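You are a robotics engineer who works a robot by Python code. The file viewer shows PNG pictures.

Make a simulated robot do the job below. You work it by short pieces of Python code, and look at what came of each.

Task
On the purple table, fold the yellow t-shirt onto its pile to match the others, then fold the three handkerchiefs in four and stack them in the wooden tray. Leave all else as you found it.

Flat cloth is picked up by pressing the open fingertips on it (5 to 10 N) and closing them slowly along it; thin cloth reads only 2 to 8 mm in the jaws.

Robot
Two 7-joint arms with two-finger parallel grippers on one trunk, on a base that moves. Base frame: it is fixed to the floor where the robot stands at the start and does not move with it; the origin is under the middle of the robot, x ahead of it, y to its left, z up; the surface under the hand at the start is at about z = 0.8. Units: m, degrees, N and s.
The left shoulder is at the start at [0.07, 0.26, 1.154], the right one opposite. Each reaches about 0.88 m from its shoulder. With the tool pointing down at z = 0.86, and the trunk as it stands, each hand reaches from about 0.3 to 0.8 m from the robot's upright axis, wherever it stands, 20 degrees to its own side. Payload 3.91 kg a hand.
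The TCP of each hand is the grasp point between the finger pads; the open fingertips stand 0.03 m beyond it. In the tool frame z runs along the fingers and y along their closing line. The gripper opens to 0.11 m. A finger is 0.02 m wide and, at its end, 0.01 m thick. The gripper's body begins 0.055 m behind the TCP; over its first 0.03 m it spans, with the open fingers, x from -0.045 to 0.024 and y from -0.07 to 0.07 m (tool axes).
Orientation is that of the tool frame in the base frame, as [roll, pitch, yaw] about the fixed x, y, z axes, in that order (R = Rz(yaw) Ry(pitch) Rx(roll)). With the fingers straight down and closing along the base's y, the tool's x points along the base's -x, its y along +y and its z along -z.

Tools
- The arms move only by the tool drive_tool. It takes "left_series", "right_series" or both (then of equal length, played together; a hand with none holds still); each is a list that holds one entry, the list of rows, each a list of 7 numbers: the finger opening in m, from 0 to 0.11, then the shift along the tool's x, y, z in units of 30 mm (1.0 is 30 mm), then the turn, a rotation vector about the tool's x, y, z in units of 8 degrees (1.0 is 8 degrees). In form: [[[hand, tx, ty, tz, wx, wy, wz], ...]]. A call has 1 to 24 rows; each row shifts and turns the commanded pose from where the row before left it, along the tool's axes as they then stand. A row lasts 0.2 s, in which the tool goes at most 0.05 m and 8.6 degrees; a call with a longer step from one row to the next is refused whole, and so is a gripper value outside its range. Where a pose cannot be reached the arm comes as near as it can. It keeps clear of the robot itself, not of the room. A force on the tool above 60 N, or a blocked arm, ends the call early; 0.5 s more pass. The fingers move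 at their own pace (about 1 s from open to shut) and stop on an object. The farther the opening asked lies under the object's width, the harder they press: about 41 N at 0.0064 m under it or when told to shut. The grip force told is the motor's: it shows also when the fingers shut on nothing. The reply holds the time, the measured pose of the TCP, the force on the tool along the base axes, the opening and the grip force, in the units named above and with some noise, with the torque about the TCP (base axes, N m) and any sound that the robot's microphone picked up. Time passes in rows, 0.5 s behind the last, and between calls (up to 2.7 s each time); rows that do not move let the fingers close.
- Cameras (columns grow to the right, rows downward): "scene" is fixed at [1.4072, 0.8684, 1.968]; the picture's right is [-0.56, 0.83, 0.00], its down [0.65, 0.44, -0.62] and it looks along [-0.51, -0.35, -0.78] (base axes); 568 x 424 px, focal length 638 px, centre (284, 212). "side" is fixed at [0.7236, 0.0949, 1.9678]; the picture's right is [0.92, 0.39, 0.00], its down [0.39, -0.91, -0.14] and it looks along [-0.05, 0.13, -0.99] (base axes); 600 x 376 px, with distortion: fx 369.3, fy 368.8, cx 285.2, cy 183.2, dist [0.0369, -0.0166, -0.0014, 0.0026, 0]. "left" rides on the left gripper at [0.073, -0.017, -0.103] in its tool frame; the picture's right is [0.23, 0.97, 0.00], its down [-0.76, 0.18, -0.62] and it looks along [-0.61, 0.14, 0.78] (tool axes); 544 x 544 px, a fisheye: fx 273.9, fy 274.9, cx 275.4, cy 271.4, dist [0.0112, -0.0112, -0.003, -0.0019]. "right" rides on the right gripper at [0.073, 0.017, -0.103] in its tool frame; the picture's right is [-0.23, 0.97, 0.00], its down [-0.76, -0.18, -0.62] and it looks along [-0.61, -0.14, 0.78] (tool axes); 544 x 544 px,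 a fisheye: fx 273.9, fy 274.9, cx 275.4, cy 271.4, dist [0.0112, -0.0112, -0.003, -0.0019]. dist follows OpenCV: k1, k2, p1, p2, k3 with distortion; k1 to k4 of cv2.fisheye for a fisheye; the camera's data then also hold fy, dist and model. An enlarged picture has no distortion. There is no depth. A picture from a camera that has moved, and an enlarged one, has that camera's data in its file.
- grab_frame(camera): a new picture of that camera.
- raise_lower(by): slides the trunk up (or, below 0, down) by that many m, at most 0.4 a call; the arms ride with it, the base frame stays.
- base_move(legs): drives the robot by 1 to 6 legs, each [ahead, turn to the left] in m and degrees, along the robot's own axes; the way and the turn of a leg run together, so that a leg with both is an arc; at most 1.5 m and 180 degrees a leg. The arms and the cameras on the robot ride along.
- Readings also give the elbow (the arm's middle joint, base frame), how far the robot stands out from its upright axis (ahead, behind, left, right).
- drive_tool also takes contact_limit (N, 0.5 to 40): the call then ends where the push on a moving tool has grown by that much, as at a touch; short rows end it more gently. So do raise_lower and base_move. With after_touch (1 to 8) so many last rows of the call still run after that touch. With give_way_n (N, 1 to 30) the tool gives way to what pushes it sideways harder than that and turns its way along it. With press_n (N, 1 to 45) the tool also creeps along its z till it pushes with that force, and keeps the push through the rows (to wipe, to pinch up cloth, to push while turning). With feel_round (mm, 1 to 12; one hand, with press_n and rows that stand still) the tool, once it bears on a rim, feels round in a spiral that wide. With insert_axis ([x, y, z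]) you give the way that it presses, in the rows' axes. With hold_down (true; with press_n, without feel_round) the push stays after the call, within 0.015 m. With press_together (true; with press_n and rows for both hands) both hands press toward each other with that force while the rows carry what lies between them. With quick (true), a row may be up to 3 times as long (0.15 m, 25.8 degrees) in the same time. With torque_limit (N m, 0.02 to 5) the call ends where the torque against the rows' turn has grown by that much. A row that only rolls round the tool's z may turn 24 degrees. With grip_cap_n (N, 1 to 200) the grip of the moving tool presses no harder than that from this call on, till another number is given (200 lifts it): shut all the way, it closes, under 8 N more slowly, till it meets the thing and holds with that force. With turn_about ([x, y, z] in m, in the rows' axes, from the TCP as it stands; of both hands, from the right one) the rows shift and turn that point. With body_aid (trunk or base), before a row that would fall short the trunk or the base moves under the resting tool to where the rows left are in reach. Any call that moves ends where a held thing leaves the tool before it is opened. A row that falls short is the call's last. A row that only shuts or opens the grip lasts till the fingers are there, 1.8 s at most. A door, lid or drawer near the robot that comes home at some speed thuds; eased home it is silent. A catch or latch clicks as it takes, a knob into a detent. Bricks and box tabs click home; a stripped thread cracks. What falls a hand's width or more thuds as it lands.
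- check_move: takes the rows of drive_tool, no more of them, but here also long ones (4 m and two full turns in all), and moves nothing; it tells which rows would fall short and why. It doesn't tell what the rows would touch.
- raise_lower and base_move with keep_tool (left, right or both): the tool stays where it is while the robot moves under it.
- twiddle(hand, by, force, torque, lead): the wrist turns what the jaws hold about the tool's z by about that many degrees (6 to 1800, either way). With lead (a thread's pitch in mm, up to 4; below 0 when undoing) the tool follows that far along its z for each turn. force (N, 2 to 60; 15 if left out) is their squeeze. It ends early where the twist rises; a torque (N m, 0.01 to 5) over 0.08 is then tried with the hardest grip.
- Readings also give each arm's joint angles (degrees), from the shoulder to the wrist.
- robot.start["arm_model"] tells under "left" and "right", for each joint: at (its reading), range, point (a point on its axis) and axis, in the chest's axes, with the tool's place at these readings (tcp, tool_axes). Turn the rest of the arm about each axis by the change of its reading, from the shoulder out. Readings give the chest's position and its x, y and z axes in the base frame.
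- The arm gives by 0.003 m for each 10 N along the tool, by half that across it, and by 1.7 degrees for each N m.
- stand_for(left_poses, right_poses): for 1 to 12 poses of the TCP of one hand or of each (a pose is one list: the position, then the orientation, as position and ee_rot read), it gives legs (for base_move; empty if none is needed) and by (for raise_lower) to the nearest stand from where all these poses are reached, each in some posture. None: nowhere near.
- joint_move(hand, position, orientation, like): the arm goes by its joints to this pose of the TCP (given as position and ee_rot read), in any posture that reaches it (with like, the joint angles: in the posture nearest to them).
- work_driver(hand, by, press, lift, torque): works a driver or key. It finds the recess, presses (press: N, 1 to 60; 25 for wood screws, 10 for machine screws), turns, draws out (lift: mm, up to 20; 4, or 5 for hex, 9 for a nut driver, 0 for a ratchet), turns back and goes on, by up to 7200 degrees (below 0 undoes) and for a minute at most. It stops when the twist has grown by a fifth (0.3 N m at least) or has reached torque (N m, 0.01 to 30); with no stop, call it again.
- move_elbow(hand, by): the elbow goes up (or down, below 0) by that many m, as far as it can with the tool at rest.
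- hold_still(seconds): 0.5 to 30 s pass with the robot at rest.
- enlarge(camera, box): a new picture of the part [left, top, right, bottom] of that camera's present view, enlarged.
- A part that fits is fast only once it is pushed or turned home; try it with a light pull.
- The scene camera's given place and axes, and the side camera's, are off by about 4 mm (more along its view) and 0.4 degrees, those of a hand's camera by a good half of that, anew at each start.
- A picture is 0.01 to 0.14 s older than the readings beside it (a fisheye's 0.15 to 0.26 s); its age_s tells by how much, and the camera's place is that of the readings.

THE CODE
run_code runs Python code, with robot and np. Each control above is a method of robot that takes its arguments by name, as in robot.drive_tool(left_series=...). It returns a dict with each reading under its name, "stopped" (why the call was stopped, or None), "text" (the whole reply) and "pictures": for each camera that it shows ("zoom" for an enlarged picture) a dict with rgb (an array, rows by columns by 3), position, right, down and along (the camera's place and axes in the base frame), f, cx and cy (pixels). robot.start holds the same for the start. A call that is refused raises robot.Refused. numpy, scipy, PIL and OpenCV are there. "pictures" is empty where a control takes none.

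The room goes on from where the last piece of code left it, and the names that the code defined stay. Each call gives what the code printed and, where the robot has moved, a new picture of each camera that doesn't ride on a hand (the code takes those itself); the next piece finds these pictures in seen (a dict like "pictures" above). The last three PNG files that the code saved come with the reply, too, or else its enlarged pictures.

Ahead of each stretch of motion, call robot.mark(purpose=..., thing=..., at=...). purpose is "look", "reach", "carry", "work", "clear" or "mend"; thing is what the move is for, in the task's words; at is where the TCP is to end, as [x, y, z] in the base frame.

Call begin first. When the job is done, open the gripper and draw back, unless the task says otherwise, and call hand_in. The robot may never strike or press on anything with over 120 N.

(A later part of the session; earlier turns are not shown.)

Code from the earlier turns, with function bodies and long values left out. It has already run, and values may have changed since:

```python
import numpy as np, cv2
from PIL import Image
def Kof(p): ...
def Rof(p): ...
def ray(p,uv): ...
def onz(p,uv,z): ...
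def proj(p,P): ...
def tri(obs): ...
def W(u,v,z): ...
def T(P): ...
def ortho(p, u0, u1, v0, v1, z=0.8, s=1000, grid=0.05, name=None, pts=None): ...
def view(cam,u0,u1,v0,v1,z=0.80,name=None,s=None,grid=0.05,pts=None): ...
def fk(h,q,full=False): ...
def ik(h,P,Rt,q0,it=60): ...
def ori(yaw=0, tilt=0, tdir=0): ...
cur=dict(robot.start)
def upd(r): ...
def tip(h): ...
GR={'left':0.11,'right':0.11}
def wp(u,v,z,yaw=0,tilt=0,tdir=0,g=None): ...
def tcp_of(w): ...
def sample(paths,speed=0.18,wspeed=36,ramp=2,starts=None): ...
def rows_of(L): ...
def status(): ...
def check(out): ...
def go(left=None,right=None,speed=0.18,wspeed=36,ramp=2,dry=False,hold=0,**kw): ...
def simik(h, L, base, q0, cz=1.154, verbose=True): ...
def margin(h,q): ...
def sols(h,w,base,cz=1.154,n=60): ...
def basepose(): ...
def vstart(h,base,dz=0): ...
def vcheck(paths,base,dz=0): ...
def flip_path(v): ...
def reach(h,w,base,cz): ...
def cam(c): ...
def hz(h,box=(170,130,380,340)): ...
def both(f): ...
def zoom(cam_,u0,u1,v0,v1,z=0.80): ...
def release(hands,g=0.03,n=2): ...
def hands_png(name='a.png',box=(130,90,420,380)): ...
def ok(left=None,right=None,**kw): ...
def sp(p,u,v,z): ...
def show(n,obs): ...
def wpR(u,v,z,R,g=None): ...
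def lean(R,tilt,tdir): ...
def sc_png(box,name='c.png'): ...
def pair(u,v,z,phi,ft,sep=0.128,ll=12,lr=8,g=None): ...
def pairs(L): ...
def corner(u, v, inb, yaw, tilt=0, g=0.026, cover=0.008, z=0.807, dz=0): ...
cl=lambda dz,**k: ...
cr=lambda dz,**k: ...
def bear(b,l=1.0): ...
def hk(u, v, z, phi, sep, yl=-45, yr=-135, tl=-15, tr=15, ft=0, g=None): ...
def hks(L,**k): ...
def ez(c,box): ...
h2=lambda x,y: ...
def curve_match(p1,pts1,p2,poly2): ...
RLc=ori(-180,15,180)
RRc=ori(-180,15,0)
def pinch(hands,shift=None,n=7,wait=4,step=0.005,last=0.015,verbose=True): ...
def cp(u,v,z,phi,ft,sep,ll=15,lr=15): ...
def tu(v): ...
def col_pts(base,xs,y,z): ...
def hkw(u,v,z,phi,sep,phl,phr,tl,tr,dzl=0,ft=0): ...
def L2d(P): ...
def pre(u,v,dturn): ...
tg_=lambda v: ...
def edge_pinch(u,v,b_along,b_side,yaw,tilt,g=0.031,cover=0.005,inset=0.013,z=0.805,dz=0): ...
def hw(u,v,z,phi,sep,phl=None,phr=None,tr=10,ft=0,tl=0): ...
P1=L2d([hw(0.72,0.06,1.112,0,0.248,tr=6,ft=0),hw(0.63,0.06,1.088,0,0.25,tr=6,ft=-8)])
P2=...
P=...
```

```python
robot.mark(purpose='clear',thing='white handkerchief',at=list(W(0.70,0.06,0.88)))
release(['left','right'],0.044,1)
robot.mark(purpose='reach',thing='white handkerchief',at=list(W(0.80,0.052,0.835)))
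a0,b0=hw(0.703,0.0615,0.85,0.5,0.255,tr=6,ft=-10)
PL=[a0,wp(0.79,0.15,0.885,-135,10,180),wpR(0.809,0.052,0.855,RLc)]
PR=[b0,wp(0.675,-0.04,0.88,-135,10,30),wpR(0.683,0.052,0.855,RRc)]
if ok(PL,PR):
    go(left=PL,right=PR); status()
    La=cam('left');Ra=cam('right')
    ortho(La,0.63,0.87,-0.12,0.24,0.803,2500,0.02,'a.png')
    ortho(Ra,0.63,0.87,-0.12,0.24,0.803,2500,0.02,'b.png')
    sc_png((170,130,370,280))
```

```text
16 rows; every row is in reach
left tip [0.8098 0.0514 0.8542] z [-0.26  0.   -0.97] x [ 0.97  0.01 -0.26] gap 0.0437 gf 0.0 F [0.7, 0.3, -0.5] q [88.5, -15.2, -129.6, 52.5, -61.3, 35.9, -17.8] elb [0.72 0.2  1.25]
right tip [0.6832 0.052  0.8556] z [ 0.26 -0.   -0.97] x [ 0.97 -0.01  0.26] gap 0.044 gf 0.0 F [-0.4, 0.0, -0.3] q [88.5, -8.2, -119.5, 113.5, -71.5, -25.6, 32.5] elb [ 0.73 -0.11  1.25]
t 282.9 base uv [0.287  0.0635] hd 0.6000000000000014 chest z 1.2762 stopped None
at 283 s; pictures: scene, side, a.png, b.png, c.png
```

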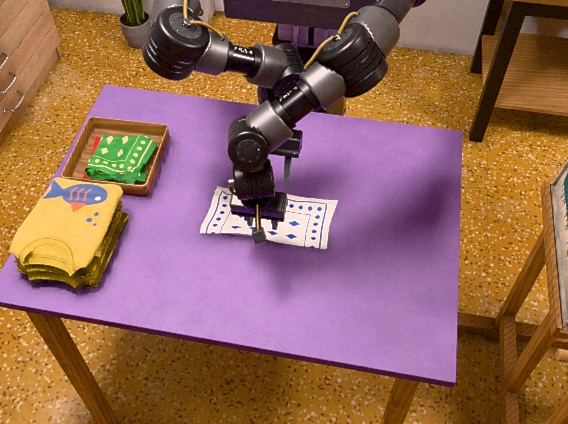

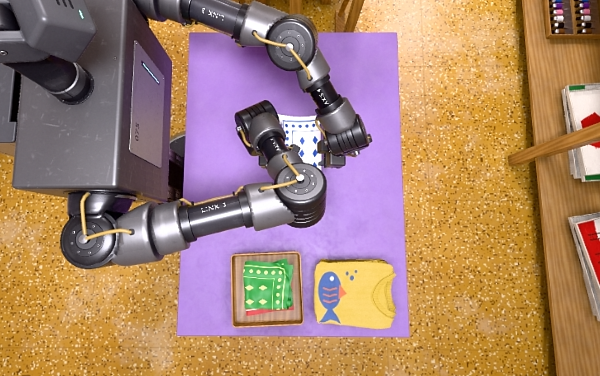

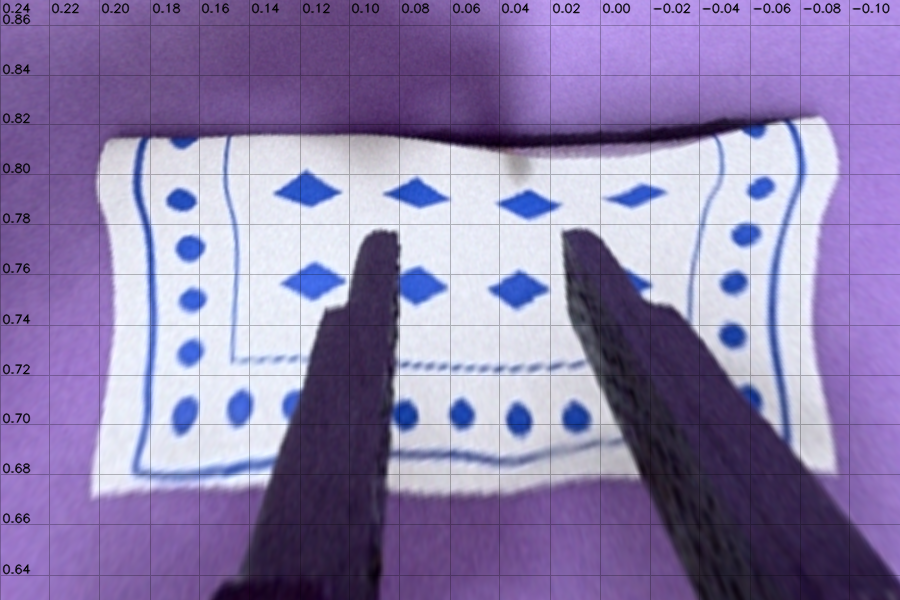

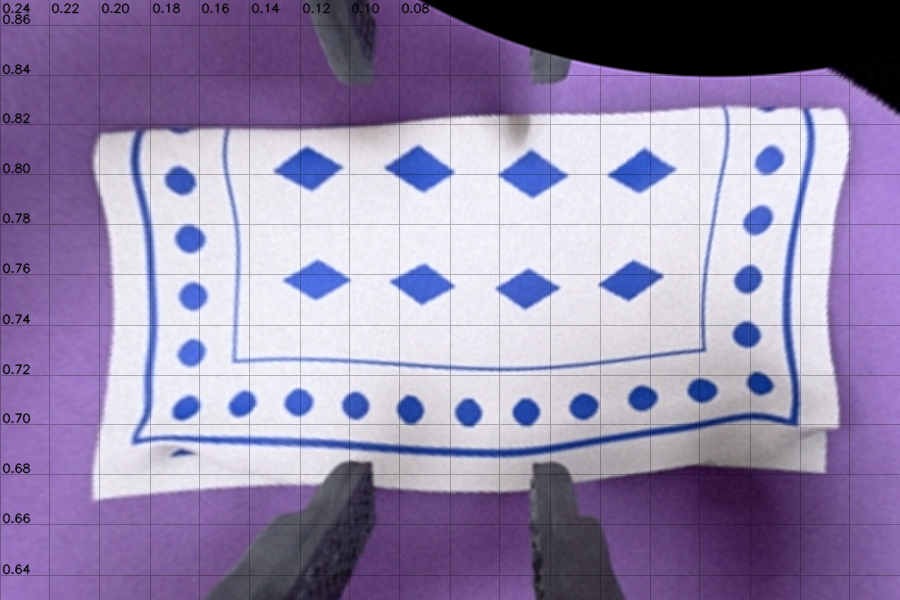

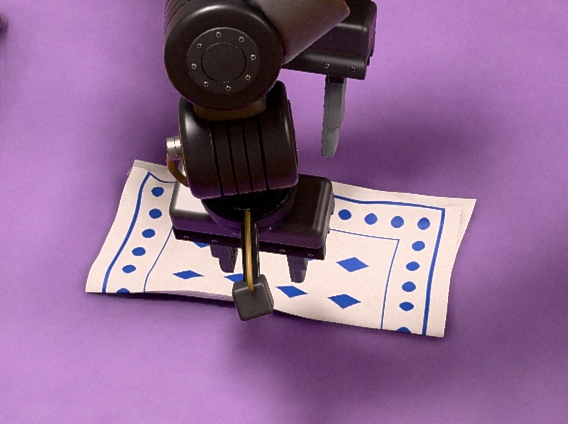

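```python
pc=ez('scene',(65,112,170,195)); ps=zoom('side',0.55,0.75,-0.44,-0.25)
Image.fromarray(np.hstack([ortho(ps,0.55,0.75,-0.44,-0.24,0.83,3500,0.02),ortho(pc,0.55,0.75,-0.44,-0.24,0.83,3500,0.02)])).save('b.png')
PL=[wpR(0.797,0.048,0.808,RLc)]; PR=[wpR(0.695,0.049,0.808,RRc)]
if ok(PL,PR):
    go(left=PL,right=PR,speed=0.1)
    pinch(['left','right'],n=7,shift={'left':(0.002,0,0),'right':(-0.001,0,0)})
    hands_png(box=(130,20,420,310)); sc_png((170,130,370,280))
```

```text
4 rows; every row is in reach
left tip [0.7961 0.049  0.8034] z [-0.26  0.   -0.97] x [ 0.97  0.   -0.26] gap 0.0034 gf 41.0 F [-0.2, 0.7, 6.8] q [81.4, -16.5, -129.4, 47.1, -61.8, 31.4, -20.8] elb [0.71 0.19 1.2 ]
right tip [0.6945 0.0489 0.8053] z [ 0.26  0.   -0.97] x [0.97 0.   0.26] gap 0.0022 gf 40.2 F [0.4, 1.5, 8.1] q [82.4, -6.9, -123.2, 105.7, -66.6, -29.7, 23.2] elb [ 0.73 -0.12  1.21]
t 288.5 base uv [0.287  0.0635] hd 0.6000000000000014 chest z 1.2758 stopped None
at 289 s; pictures: scene, side, b.png, a.png, c.png
```

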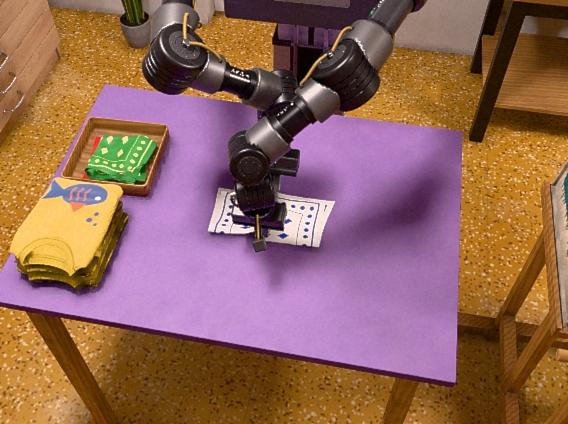

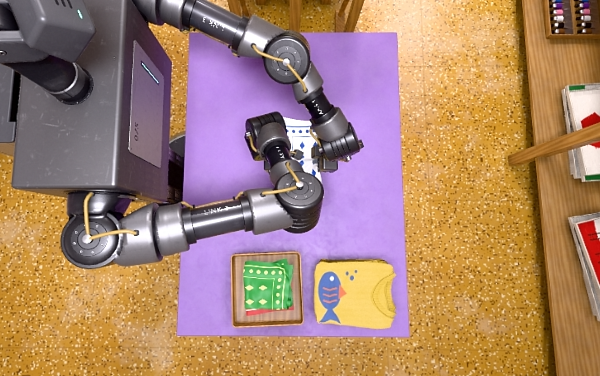

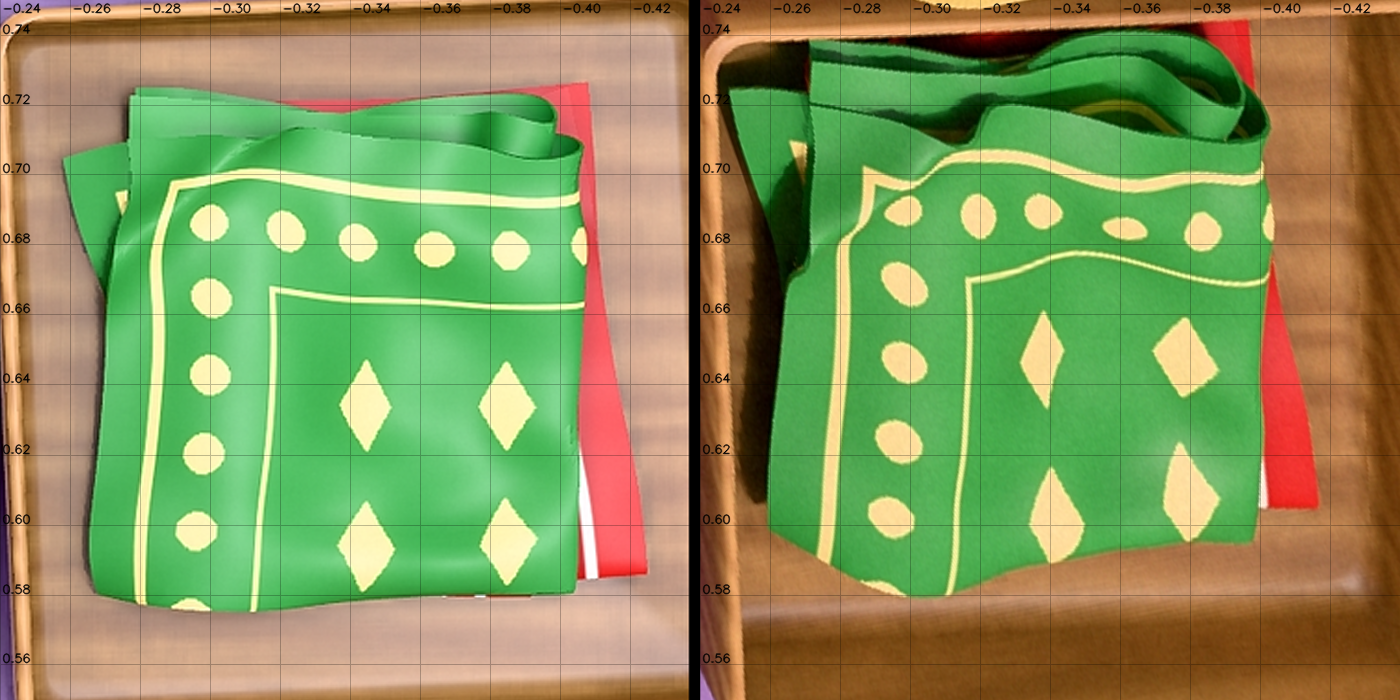

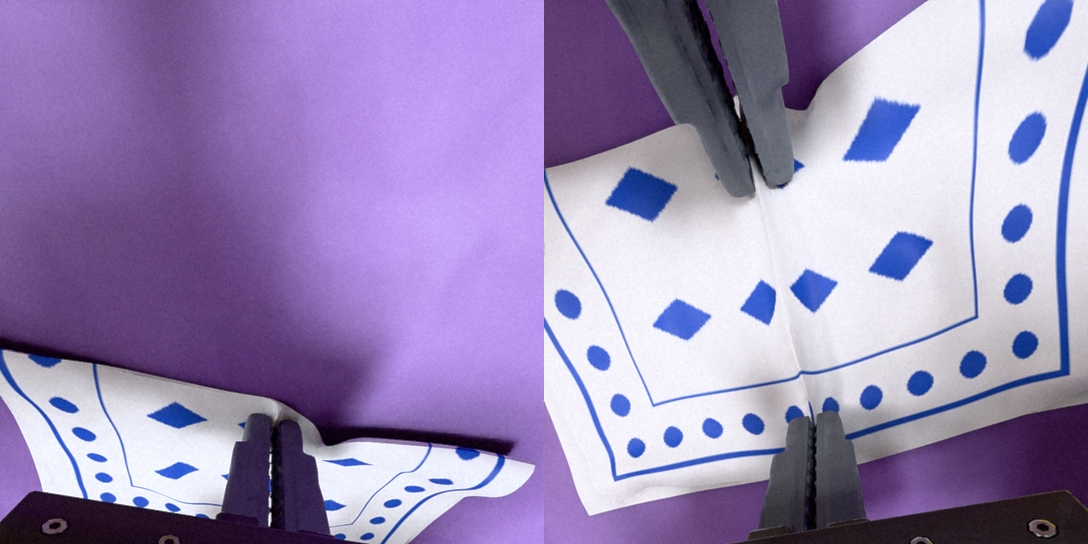

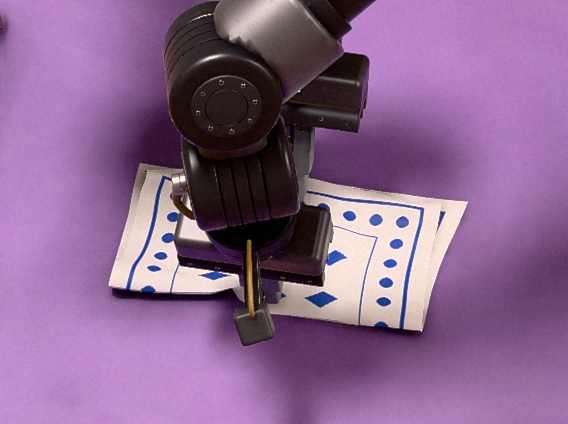

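```python
status()
print(basepose(), GR)
```

```text
left tip [0.7961 0.049  0.8034] z [-0.26  0.   -0.97] x [ 0.97  0.   -0.26] gap 0.0034 gf 41.0 F [-0.2, 0.7, 6.8] q [81.4, -16.5, -129.4, 47.1, -61.8, 31.4, -20.8] elb [0.71 0.19 1.2 ]
right tip [0.6945 0.0489 0.8053] z [ 0.26  0.   -0.97] x [0.97 0.   0.26] gap 0.0022 gf 40.2 F [0.4, 1.5, 8.1] q [82.4, -6.9, -123.2, 105.7, -66.6, -29.7, 23.2] elb [ 0.73 -0.12  1.21]
t 288.5 base uv [0.287  0.0635] hd 0.6000000000000014 chest z 1.2758 stopped None
(np.float64(0.28702759243678433), np.float64(0.06349709583865418), 0.6000000000000014) {'left': 0.0, 'right': 0.0}
at 289 s; pictures: none, as the robot has not moved
```

```python
DT=-52; eu,ev=pre(0.65,-0.40,DT); print(eu,ev)
P=pairs([cp(0.745,0.049,0.87,2,0,0.101),cp(0.745,0.055,0.955,12,2,0.101),cp(eu,ev,1.03,2.5-DT,8,0.101)])
print(ok(**P,speed=0.13))
```

```text
0.8757364161660048 0.06416595042780615
15 rows; every row is in reach
True
at 289 s; pictures: scene, side
```

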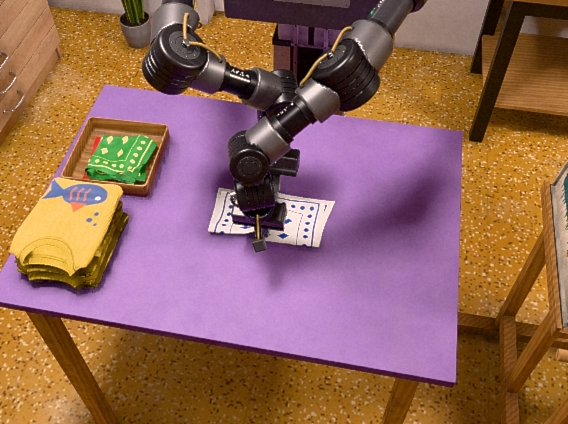

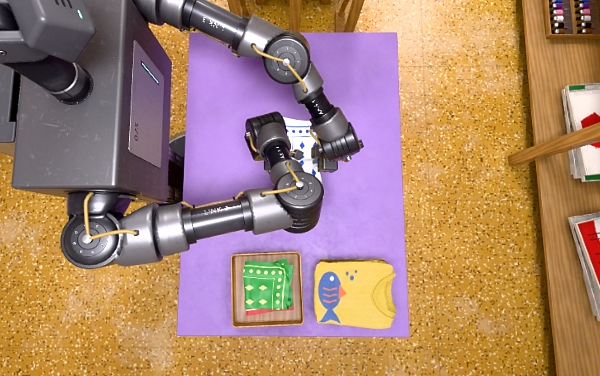

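```python
robot.mark(purpose='carry',thing='white handkerchief',at=[float(x) for x in W(0.65,-0.29,0.87)])
P=pairs([cp(0.745,0.049,0.85,1,0,0.101),cp(0.745,0.05,0.90,4,0,0.101)])
r=go(**P,speed=0.10)
status()
hands_png('a.png',(60,40,490,470)); sc_png((190,150,350,280))
```

```text
left tip [0.7965 0.0536 0.8975] z [-0.26 -0.02 -0.97] x [ 0.96  0.07 -0.26] gap 0.002 gf 41.0 F [0.2, -0.3, -0.1] q [91.4, -9.4, -118.4, 62.2, -68.2, 29.1, -13.2] elb [0.73 0.24 1.27]
right tip [0.696  0.0462 0.8974] z [ 0.25  0.02 -0.97] x [0.97 0.07 0.25] gap 0.0022 gf 41.0 F [0.2, 0.3, -0.3] q [94.6, -5.6, -117.1, 117.1, -70.1, -21.1, 27.9] elb [ 0.73 -0.13  1.3 ]
t 291.0 base uv [0.287  0.0635] hd 0.6000000000000014 chest z 1.2788 stopped None
at 291 s; pictures: scene, side, a.png, c.png
```

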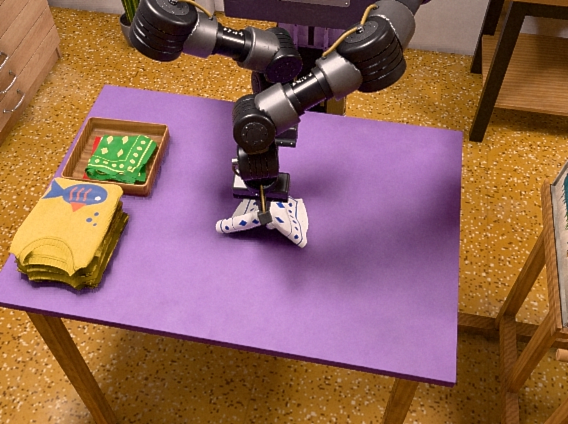

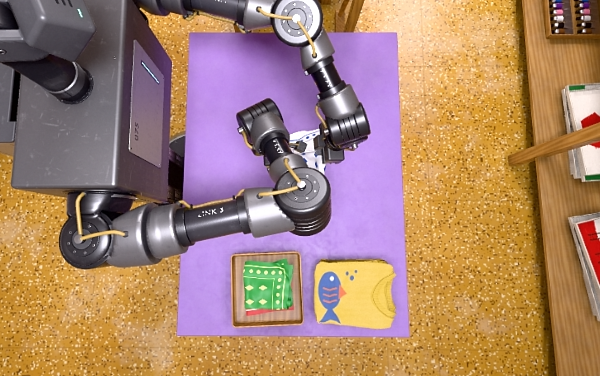

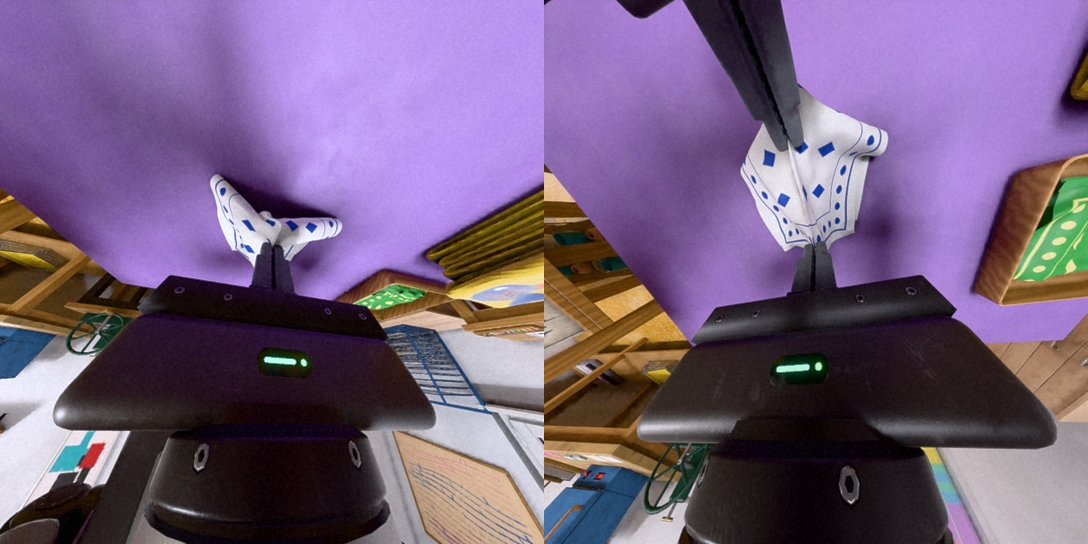

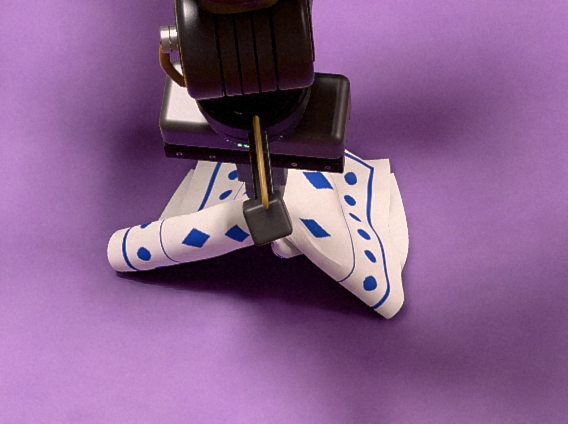

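```python
Image.fromarray(np.hstack([hz('left',(200,160,350,310))['rgb'],hz('right',(190,90,360,260))['rgb']])).save('a.png')
sc_png((205,175,320,260))
Image.fromarray(robot.enlarge(camera='side',box=[265,110,365,190])['pictures']['zoom']['rgb']).save('b.png')
```

```text
at 291 s; pictures: a.png, c.png, b.png
```

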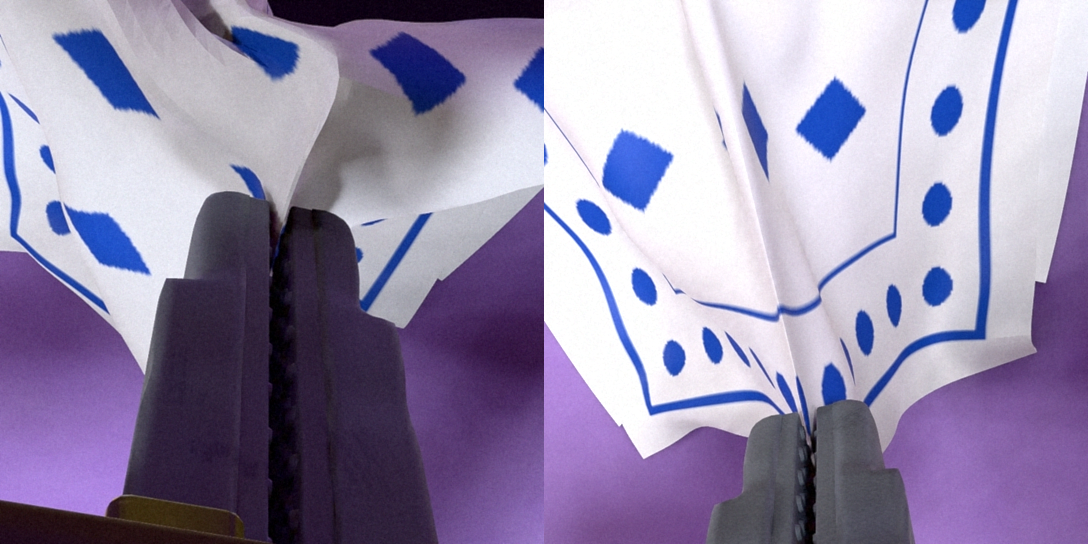

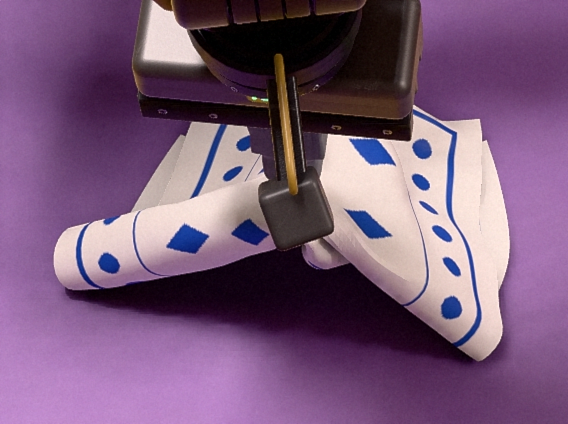

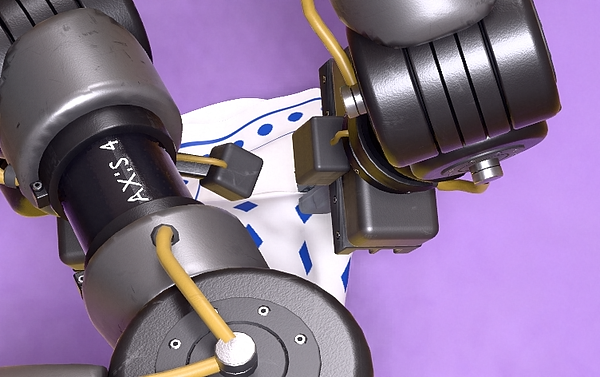

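```python
p=hz('right',(190,90,360,260))
def onp(p,c,r,z):
    d=np.array(p['along'])+np.array(p['right'])*(c-p['cx'])/p['f']+np.array(p['down'])*(r-p['cy'])/p['f']
    o=np.array(p['position']); return T(o+d*(z-o[2])/d[2])
for n,(c,r) in dict(lowL=(622-544,425),topL=(643-544,457),lowR=(1046-544,283),topR=(1037-544,350)).items():
    print(n,[np.round(onp(p,c,r,z),3) for z in (0.802,0.82)])
ps=robot.enlarge(camera='scene',box=[205,175,320,260])['pictures']['zoom']
for n,(c,r) in dict(lowL=(486,140),topL=(481,120),lowR=(182,135),topR=(191,123),farL=(485,358),farR=(65,288)).items():
    print(n,[np.round(onp(ps,c,r,z),3) for z in (0.802,0.82)])
```

```text
lowL [array([0.692, 0.122, 0.802]), array([0.695, 0.115, 0.82 ])]
topL [array([0.68 , 0.117, 0.802]), array([0.684, 0.111, 0.82 ])]
lowR [array([ 0.716, -0.023,  0.802]), array([ 0.718, -0.019,  0.82 ])]
topR [array([ 0.697, -0.019,  0.802]), array([ 0.699, -0.015,  0.82 ])]
lowL [array([0.692, 0.112, 0.802]), array([0.707, 0.114, 0.82 ])]
topL [array([0.68 , 0.108, 0.802]), array([0.695, 0.11 , 0.82 ])]
lowR [array([ 0.717, -0.031,  0.802]), array([ 0.731, -0.027,  0.82 ])]
topR [array([ 0.709, -0.029,  0.802]), array([ 0.723, -0.024,  0.82 ])]
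farL [array([0.817, 0.134, 0.802]), array([0.83 , 0.135, 0.82 ])]
farR [array([ 0.816, -0.063,  0.802]), array([ 0.828, -0.058,  0.82 ])]
at 291 s; pictures: 438_zoom.png, 439_zoom.png
```

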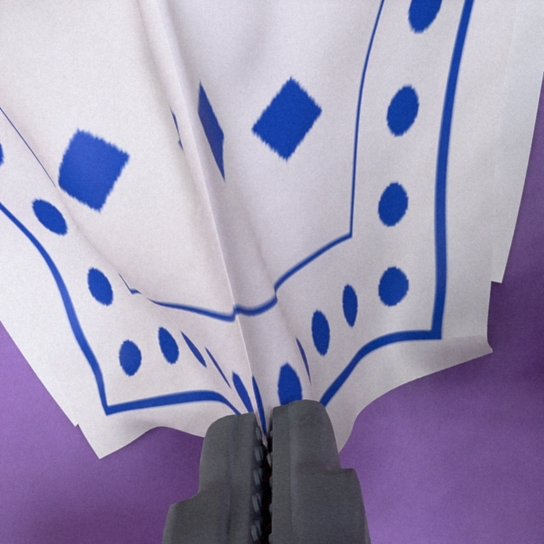

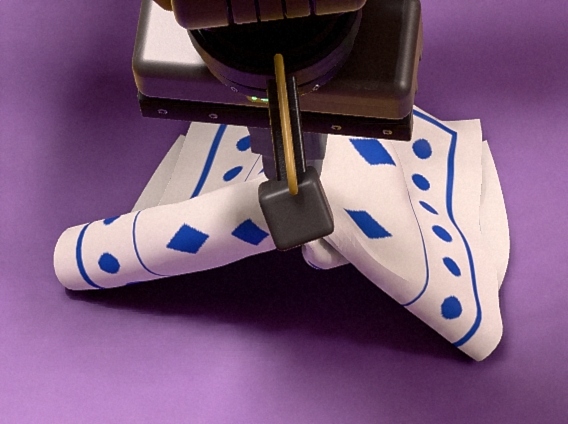

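```python
P=pairs([cp(0.75,0.055,0.96,12,2,0.101),cp(eu,ev,1.03,2.5-DT,8,0.101)])
assert ok(**P,speed=0.13)
r=go(**P,speed=0.13)
status()
hands_png('a.png',(100,60,450,410)); sc_png((170,150,350,300))
```

```text
11 rows; every row is in reach
left tip [0.9057 0.1048 1.0292] z [-0.04 -0.29 -0.96] x [ 0.56  0.79 -0.26] gap 0.002 gf 41.4 F [-0.1, -0.5, -0.1] q [99.9, 8.1, -103.8, 66.1, -68.4, 24.2, 27.5] elb [0.73 0.35 1.33]
right tip [0.8471 0.0227 1.0302] z [ 0.26  0.13 -0.96] x [0.56 0.79 0.26] gap 0.0022 gf 40.6 F [-0.2, 0.3, -0.3] q [110.0, 9.7, -113.1, 101.6, -59.8, 0.0, -51.2] elb [ 0.72 -0.23  1.39]
t 293.8 base uv [0.287  0.0635] hd 0.6000000000000014 chest z 1.2764 stopped None
at 294 s; pictures: scene, side, a.png, c.png
```

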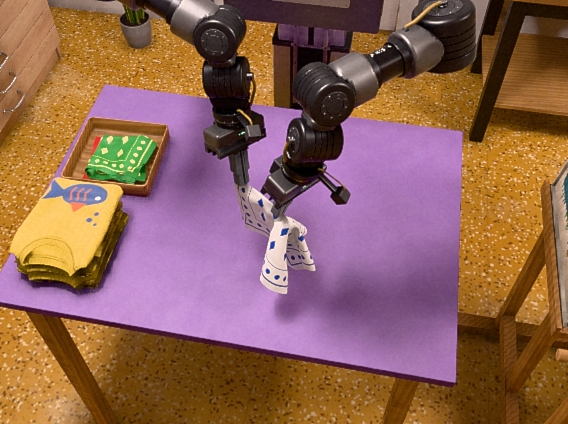

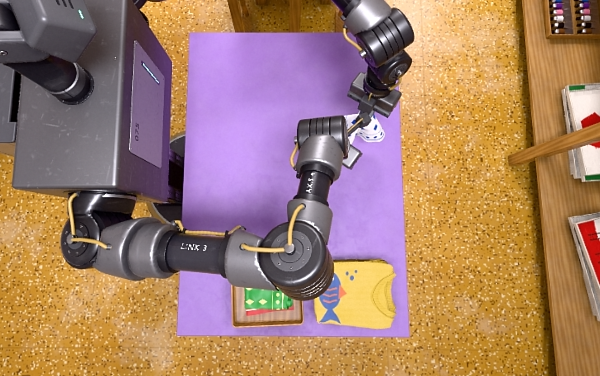

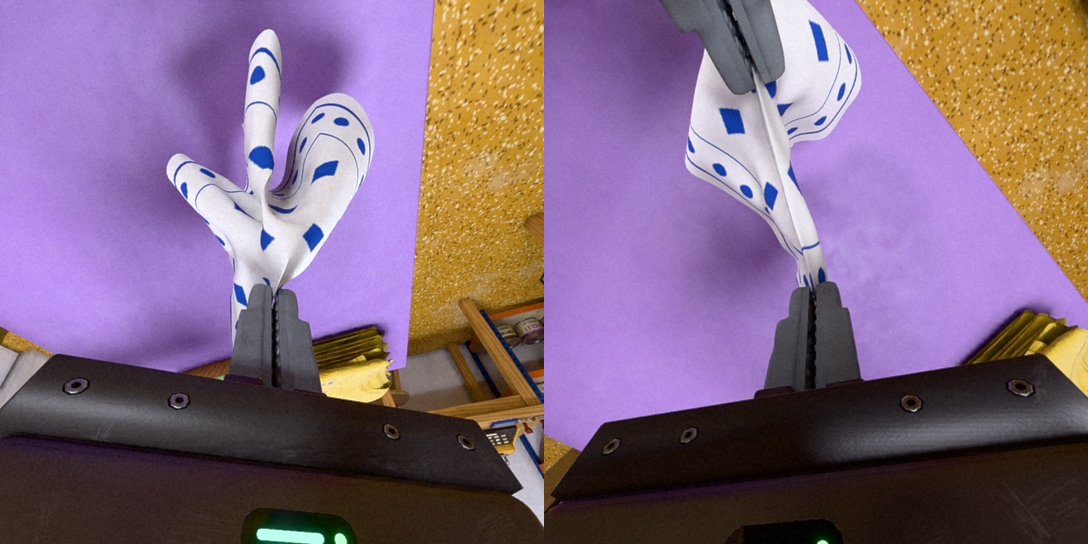

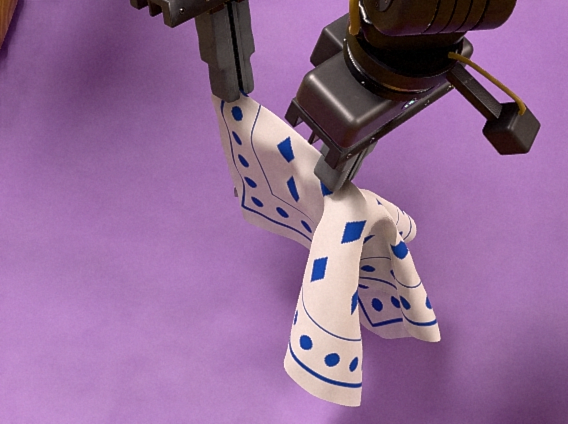

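```python
pl=hz('left',(190,70,360,260)); pr=hz('right',(170,20,380,260))
Image.fromarray(pl['rgb']).save('a.png'); Image.fromarray(pr['rgb']).save('b.png')
ps=robot.enlarge(camera='scene',box=[200,170,365,300])['pictures']['zoom']
ps=robot.enlarge(camera='scene',box=[225,195,355,295])['pictures']['zoom']; Image.fromarray(ps['rgb']).resize((1136,848),Image.LANCZOS).save('c.png')
print(pl['rgb'].shape,pr['rgb'].shape,ps['rgb'].shape)
```

```text
(544, 544, 3) (544, 544, 3) (424, 568, 3)
at 296 s; pictures: a.png, b.png, c.png
```

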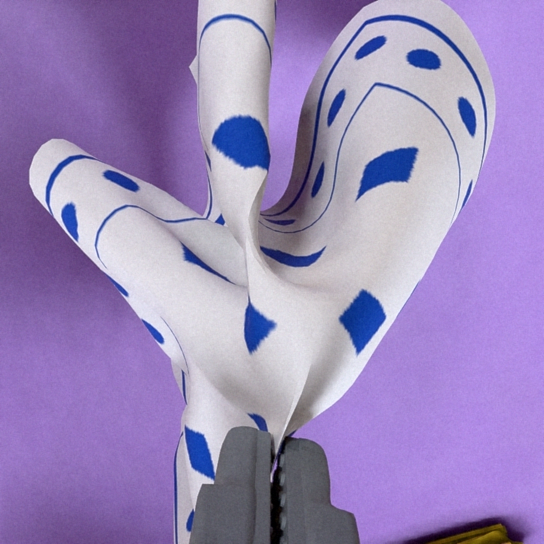

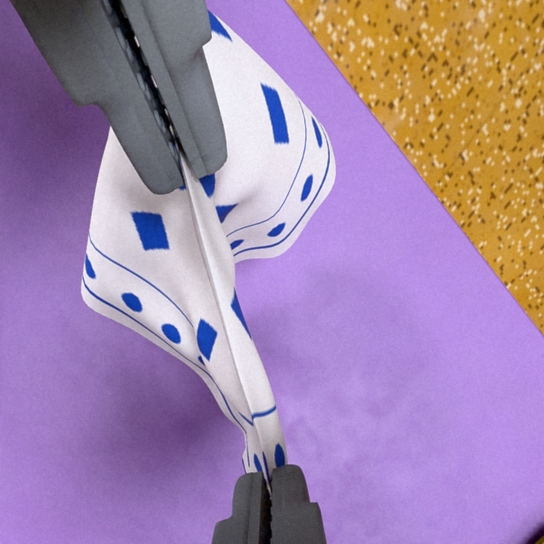

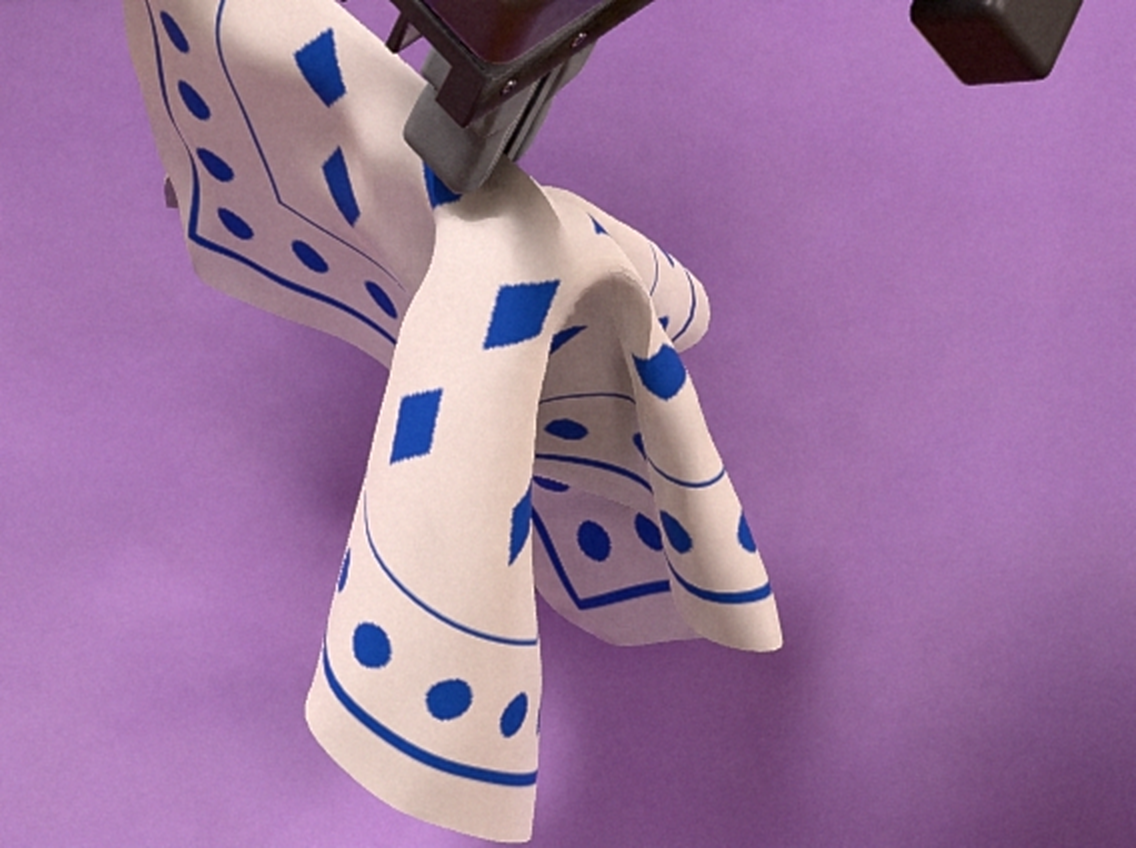

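```python
P=pairs([cp(0.77,0.145,1.02,22,0,0.101),cp(0.725,0.15,0.985,6,-8,0.101),cp(0.705,0.07,0.915,2,-18,0.101),cp(0.69,-0.01,0.85,0,-25,0.101),cp(0.685,-0.06,0.815,0,-25,0.101)])
print(ok(**P,speed=0.12))
b=basepose()
for h in ('left','right'):
    simik(h,P[h],b,cur[h+'_joints'] if h+'_joints' in cur else [v for k,v in cur.items() if k.startswith(h) and 'joint' in k][0],cz=1.276)
print([k for k in cur])
```

```text
24 rows; left hand would fall short: row 17, 18, 19, 20, 21, 22, 23, 24 (row 17: joint 2, 5 at its end (1 is at the shoulder); short by 0.013 m and 1.0 degrees; no clear posture reaches the last pose from here; with body_aid the robot looks for a place from which the rows are in reach)
False
left [0.8168 0.1639 1.02  ] [ 105.   10. -112.   80.  -73.   32.    1.] err 0.000 0.0 elb [0.72 0.37 1.36]
left [0.7752 0.1553 0.985 ] [ 104.    2. -117.   83.  -75.   31.   -8.] err 0.000 0.0 elb [0.73 0.31 1.35]
left [0.7555 0.0718 0.915 ] [  94.  -20. -124.   61.  -82.   32.  -15.] err 0.002 0.5 elb [0.7  0.17 1.28]
left [ 0.7405 -0.01    0.85  ] [  84.  -20. -116.   63.  -82.   15.  -11.] err 0.058 11.4 elb [0.7  0.17 1.23]
left [ 0.7355 -0.06    0.815 ] [  78.  -20. -110.   59.  -82.    6.  -12.] err 0.082 16.0 elb [0.69 0.17 1.19]
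right [0.7232 0.1261 1.02  ] [ 109.   -7. -104.  110.  -70.   -3.    6.] err 0.000 0.0 elb [ 0.71 -0.11  1.39]
right [0.6748 0.1447 0.985 ] [ 103.  -11. -105.  116.  -70.  -12.   30.] err 0.000 0.0 elb [ 0.72 -0.09  1.35]
right [0.6545 0.0682 0.915 ] [  91.    4. -113.  130.  -62.  -36.   26.] err 0.000 0.0 elb [ 0.74 -0.19  1.27]
right [ 0.6395 -0.01    0.85  ] [  72.   30. -113.  133.  -44.  -48.  -12.] err 0.000 0.0 elb [ 0.68 -0.35  1.16]
right [ 0.6345 -0.06    0.815 ] [  63.   42. -111.  130.  -32.  -46.  -35.] err 0.000 0.0 elb [ 0.63 -0.43  1.13]
['stopped', 'text', 't', 'left_position', 'left_ee_rot', 'left_wrist_force', 'left_moment', 'left_finger_gap', 'left_finger_force', 'left_joint angles', 'left_elbow', 'right_position', 'right_ee_rot', 'right_wrist_force', 'right_moment', 'right_finger_gap', 'right_finger_force', 'right_joint angles', 'right_elbow', 'trunk travel left (down, up)', 'robot x, y, heading', 'stands out', 'chest position', 'chest axes', 'pictures', 'arm_model', "left joints allow a turn about the tool's z of", "right joints allow a turn about the tool's z of", 'left_mean force', 'right_mean force']
at 296 s; pictures: scene, side
```

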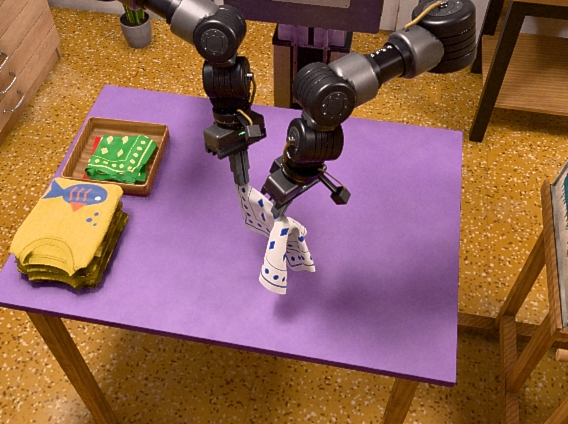

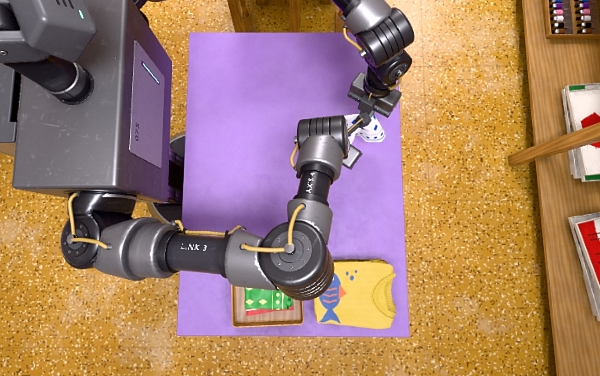

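```python
def mix(L):
    out={'left':[],'right':[]}
    for (u,v,z,phi,fl,fr,sep) in L:
        out['left'].append(pair(u,v,z,phi,fl,sep,15,15)[0]); out['right'].append(pair(u,v,z,phi,fr,sep,15,15)[1])
    return out
P=mix([(0.77,0.20,1.025,35,0,0,0.101),(0.695,0.27,0.99,22,-5,-8,0.101),(0.705,0.20,0.92,20,-10,-16,0.101),(0.72,0.12,0.852,20,-10,-22,0.101),(0.732,0.065,0.814,20,-8,-22,0.101)])
print(ok(**P,speed=0.12))
for h in ('left','right'): simik(h,P[h],b,cur[h+'_joint angles'],cz=1.276)
```

```text
27 rows; every row is in reach
True
left [0.8114 0.229  1.025 ] [ 104.   22. -108.   88.  -75.   28.   11.] err 0.000 0.0 elb [0.71 0.44 1.35]
left [0.7418 0.2889 0.99  ] [ 103.   29. -112.  104.  -76.   23.    4.] err 0.000 0.0 elb [0.69 0.48 1.34]
left [0.7525 0.2173 0.92  ] [  95.   13. -115.   90.  -75.   21.    4.] err 0.000 0.0 elb [0.73 0.39 1.3 ]
left [0.7675 0.1373 0.852 ] [  87.   -2. -119.   71.  -72.   22.    0.] err 0.000 0.0 elb [0.73 0.29 1.24]
left [0.7795 0.0823 0.814 ] [  82.  -12. -123.   54.  -69.   26.   -4.] err 0.000 0.0 elb [0.71 0.23 1.21]
right [0.7286 0.171  1.025 ] [ 108.  -11. -104.  102.  -66.   -1.  -11.] err 0.000 0.0 elb [ 0.71 -0.09  1.38]
right [0.6482 0.2511 0.99  ] [ 89. -17. -90. 101. -81. -16.   4.] err 0.019 3.2 elb [ 0.71 -0.05  1.27]
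right [0.6575 0.1827 0.92  ] [ 80.  -5. -95. 110. -74. -27.  -1.] err 0.000 0.0 elb [ 0.73 -0.13  1.21]
right [0.6725 0.1027 0.852 ] [ 69.  14. -98. 114. -58. -32. -26.] err 0.000 0.0 elb [ 0.71 -0.26  1.14]
right [0.6845 0.0477 0.814 ] [ 64.  24. -99. 113. -51. -31. -39.] err 0.000 0.0 elb [ 0.68 -0.32  1.12]
at 296 s; pictures: scene, side
```

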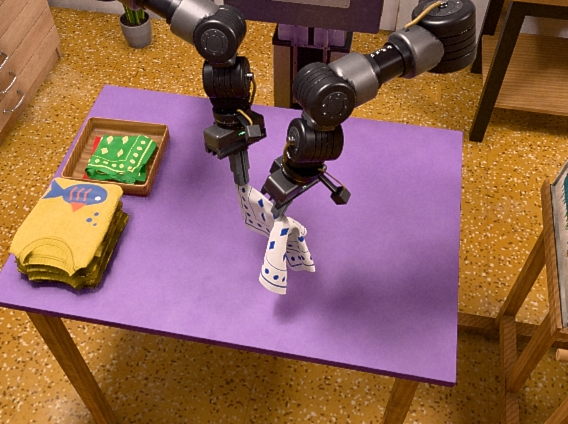

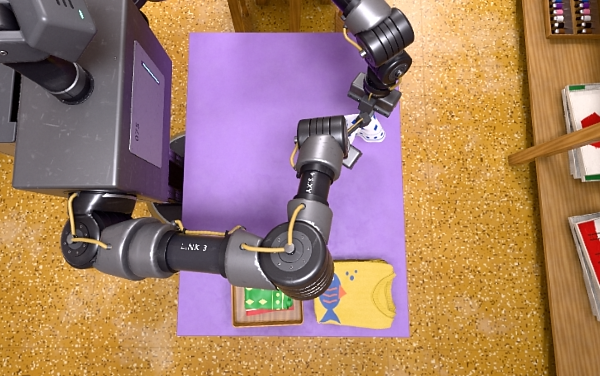

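```python
P=mix([(0.78,0.18,1.025,35,0,0,0.101),(0.705,0.25,0.99,22,-5,-8,0.101),(0.712,0.185,0.92,20,-10,-16,0.101),(0.722,0.105,0.852,20,-10,-22,0.101),(0.732,0.05,0.814,20,-8,-22,0.101)])
assert ok(**P,speed=0.12)
robot.mark(purpose='mend',thing='white handkerchief',at=[float(x) for x in W(0.732,0.05,0.843)])
r=go(**P,speed=0.12)
status()
hands_png('a.png',(60,40,490,470)); sc_png((230,150,390,270))
```

```text
26 rows; every row is in reach
left tip [0.7786 0.0664 0.8147] z [-0.29  0.05 -0.96] x [ 0.91  0.33 -0.26] gap 0.002 gf 41.4 F [-0.3, -0.1, -0.1] q [83.0, -13.6, -125.8, 54.1, -66.0, 28.3, -0.7] elb [0.72 0.21 1.21]
right tip [0.6834 0.0321 0.8142] z [ 0.1   0.43 -0.9 ] x [0.91 0.33 0.26] gap 0.0022 gf 41.0 F [0.5, 0.8, 0.4] q [77.5, 21.0, -119.7, 114.9, -33.7, -28.0, -34.8] elb [ 0.71 -0.31  1.18]
t 301.8 base uv [0.287  0.0635] hd 0.6000000000000014 chest z 1.2758 stopped None
at 302 s; pictures: scene, side, a.png, c.png
```

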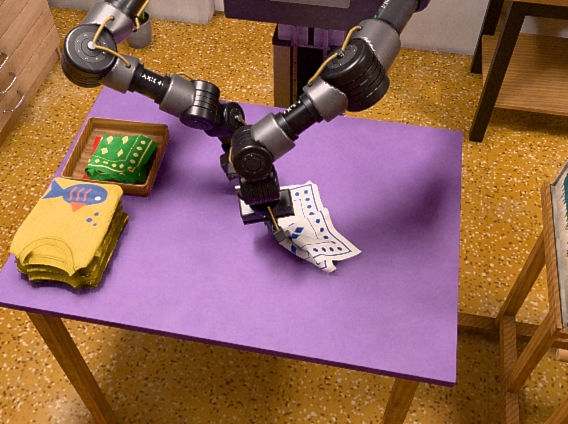

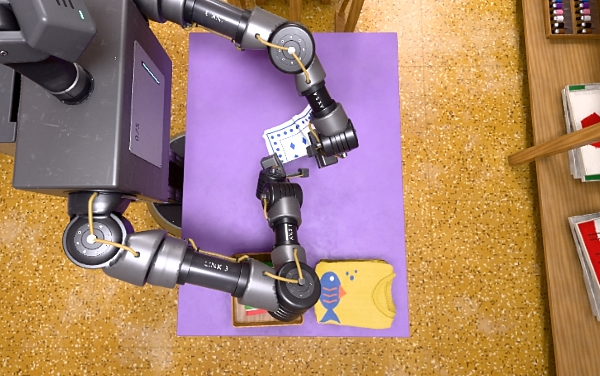

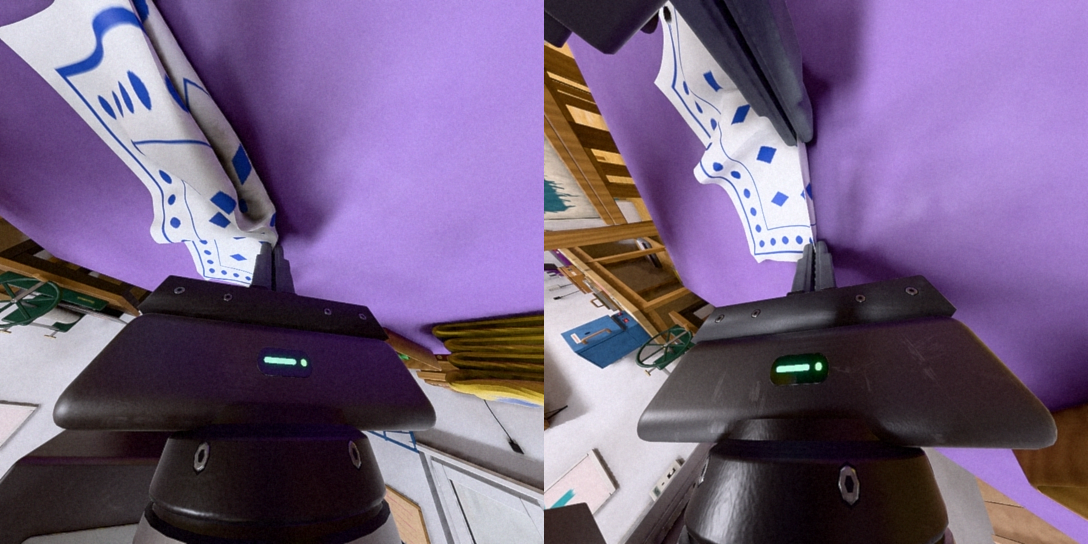

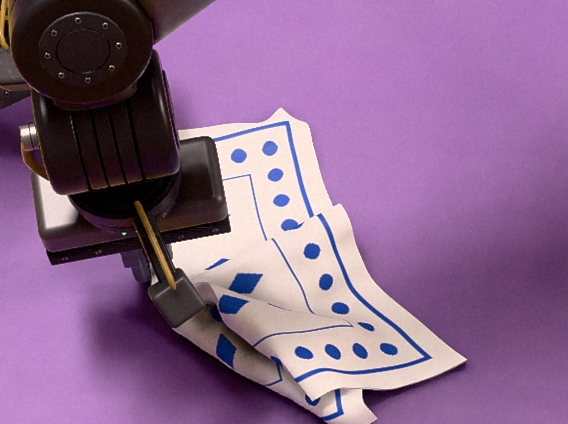

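```python
ps=ez('scene',(280,165,340,210)); Image.fromarray(ps['rgb']).resize((1136,848),Image.LANCZOS).save('a.png')
pd=view('side',0.58,0.86,0.0,0.33,z=0.803,name='b.png',s=3000,grid=0.02)
pr=hz('right',(170,170,290,290)); Image.fromarray(pr['rgb']).save('c.png')
```

```text
at 302 s; pictures: a.png, b.png, c.png
```

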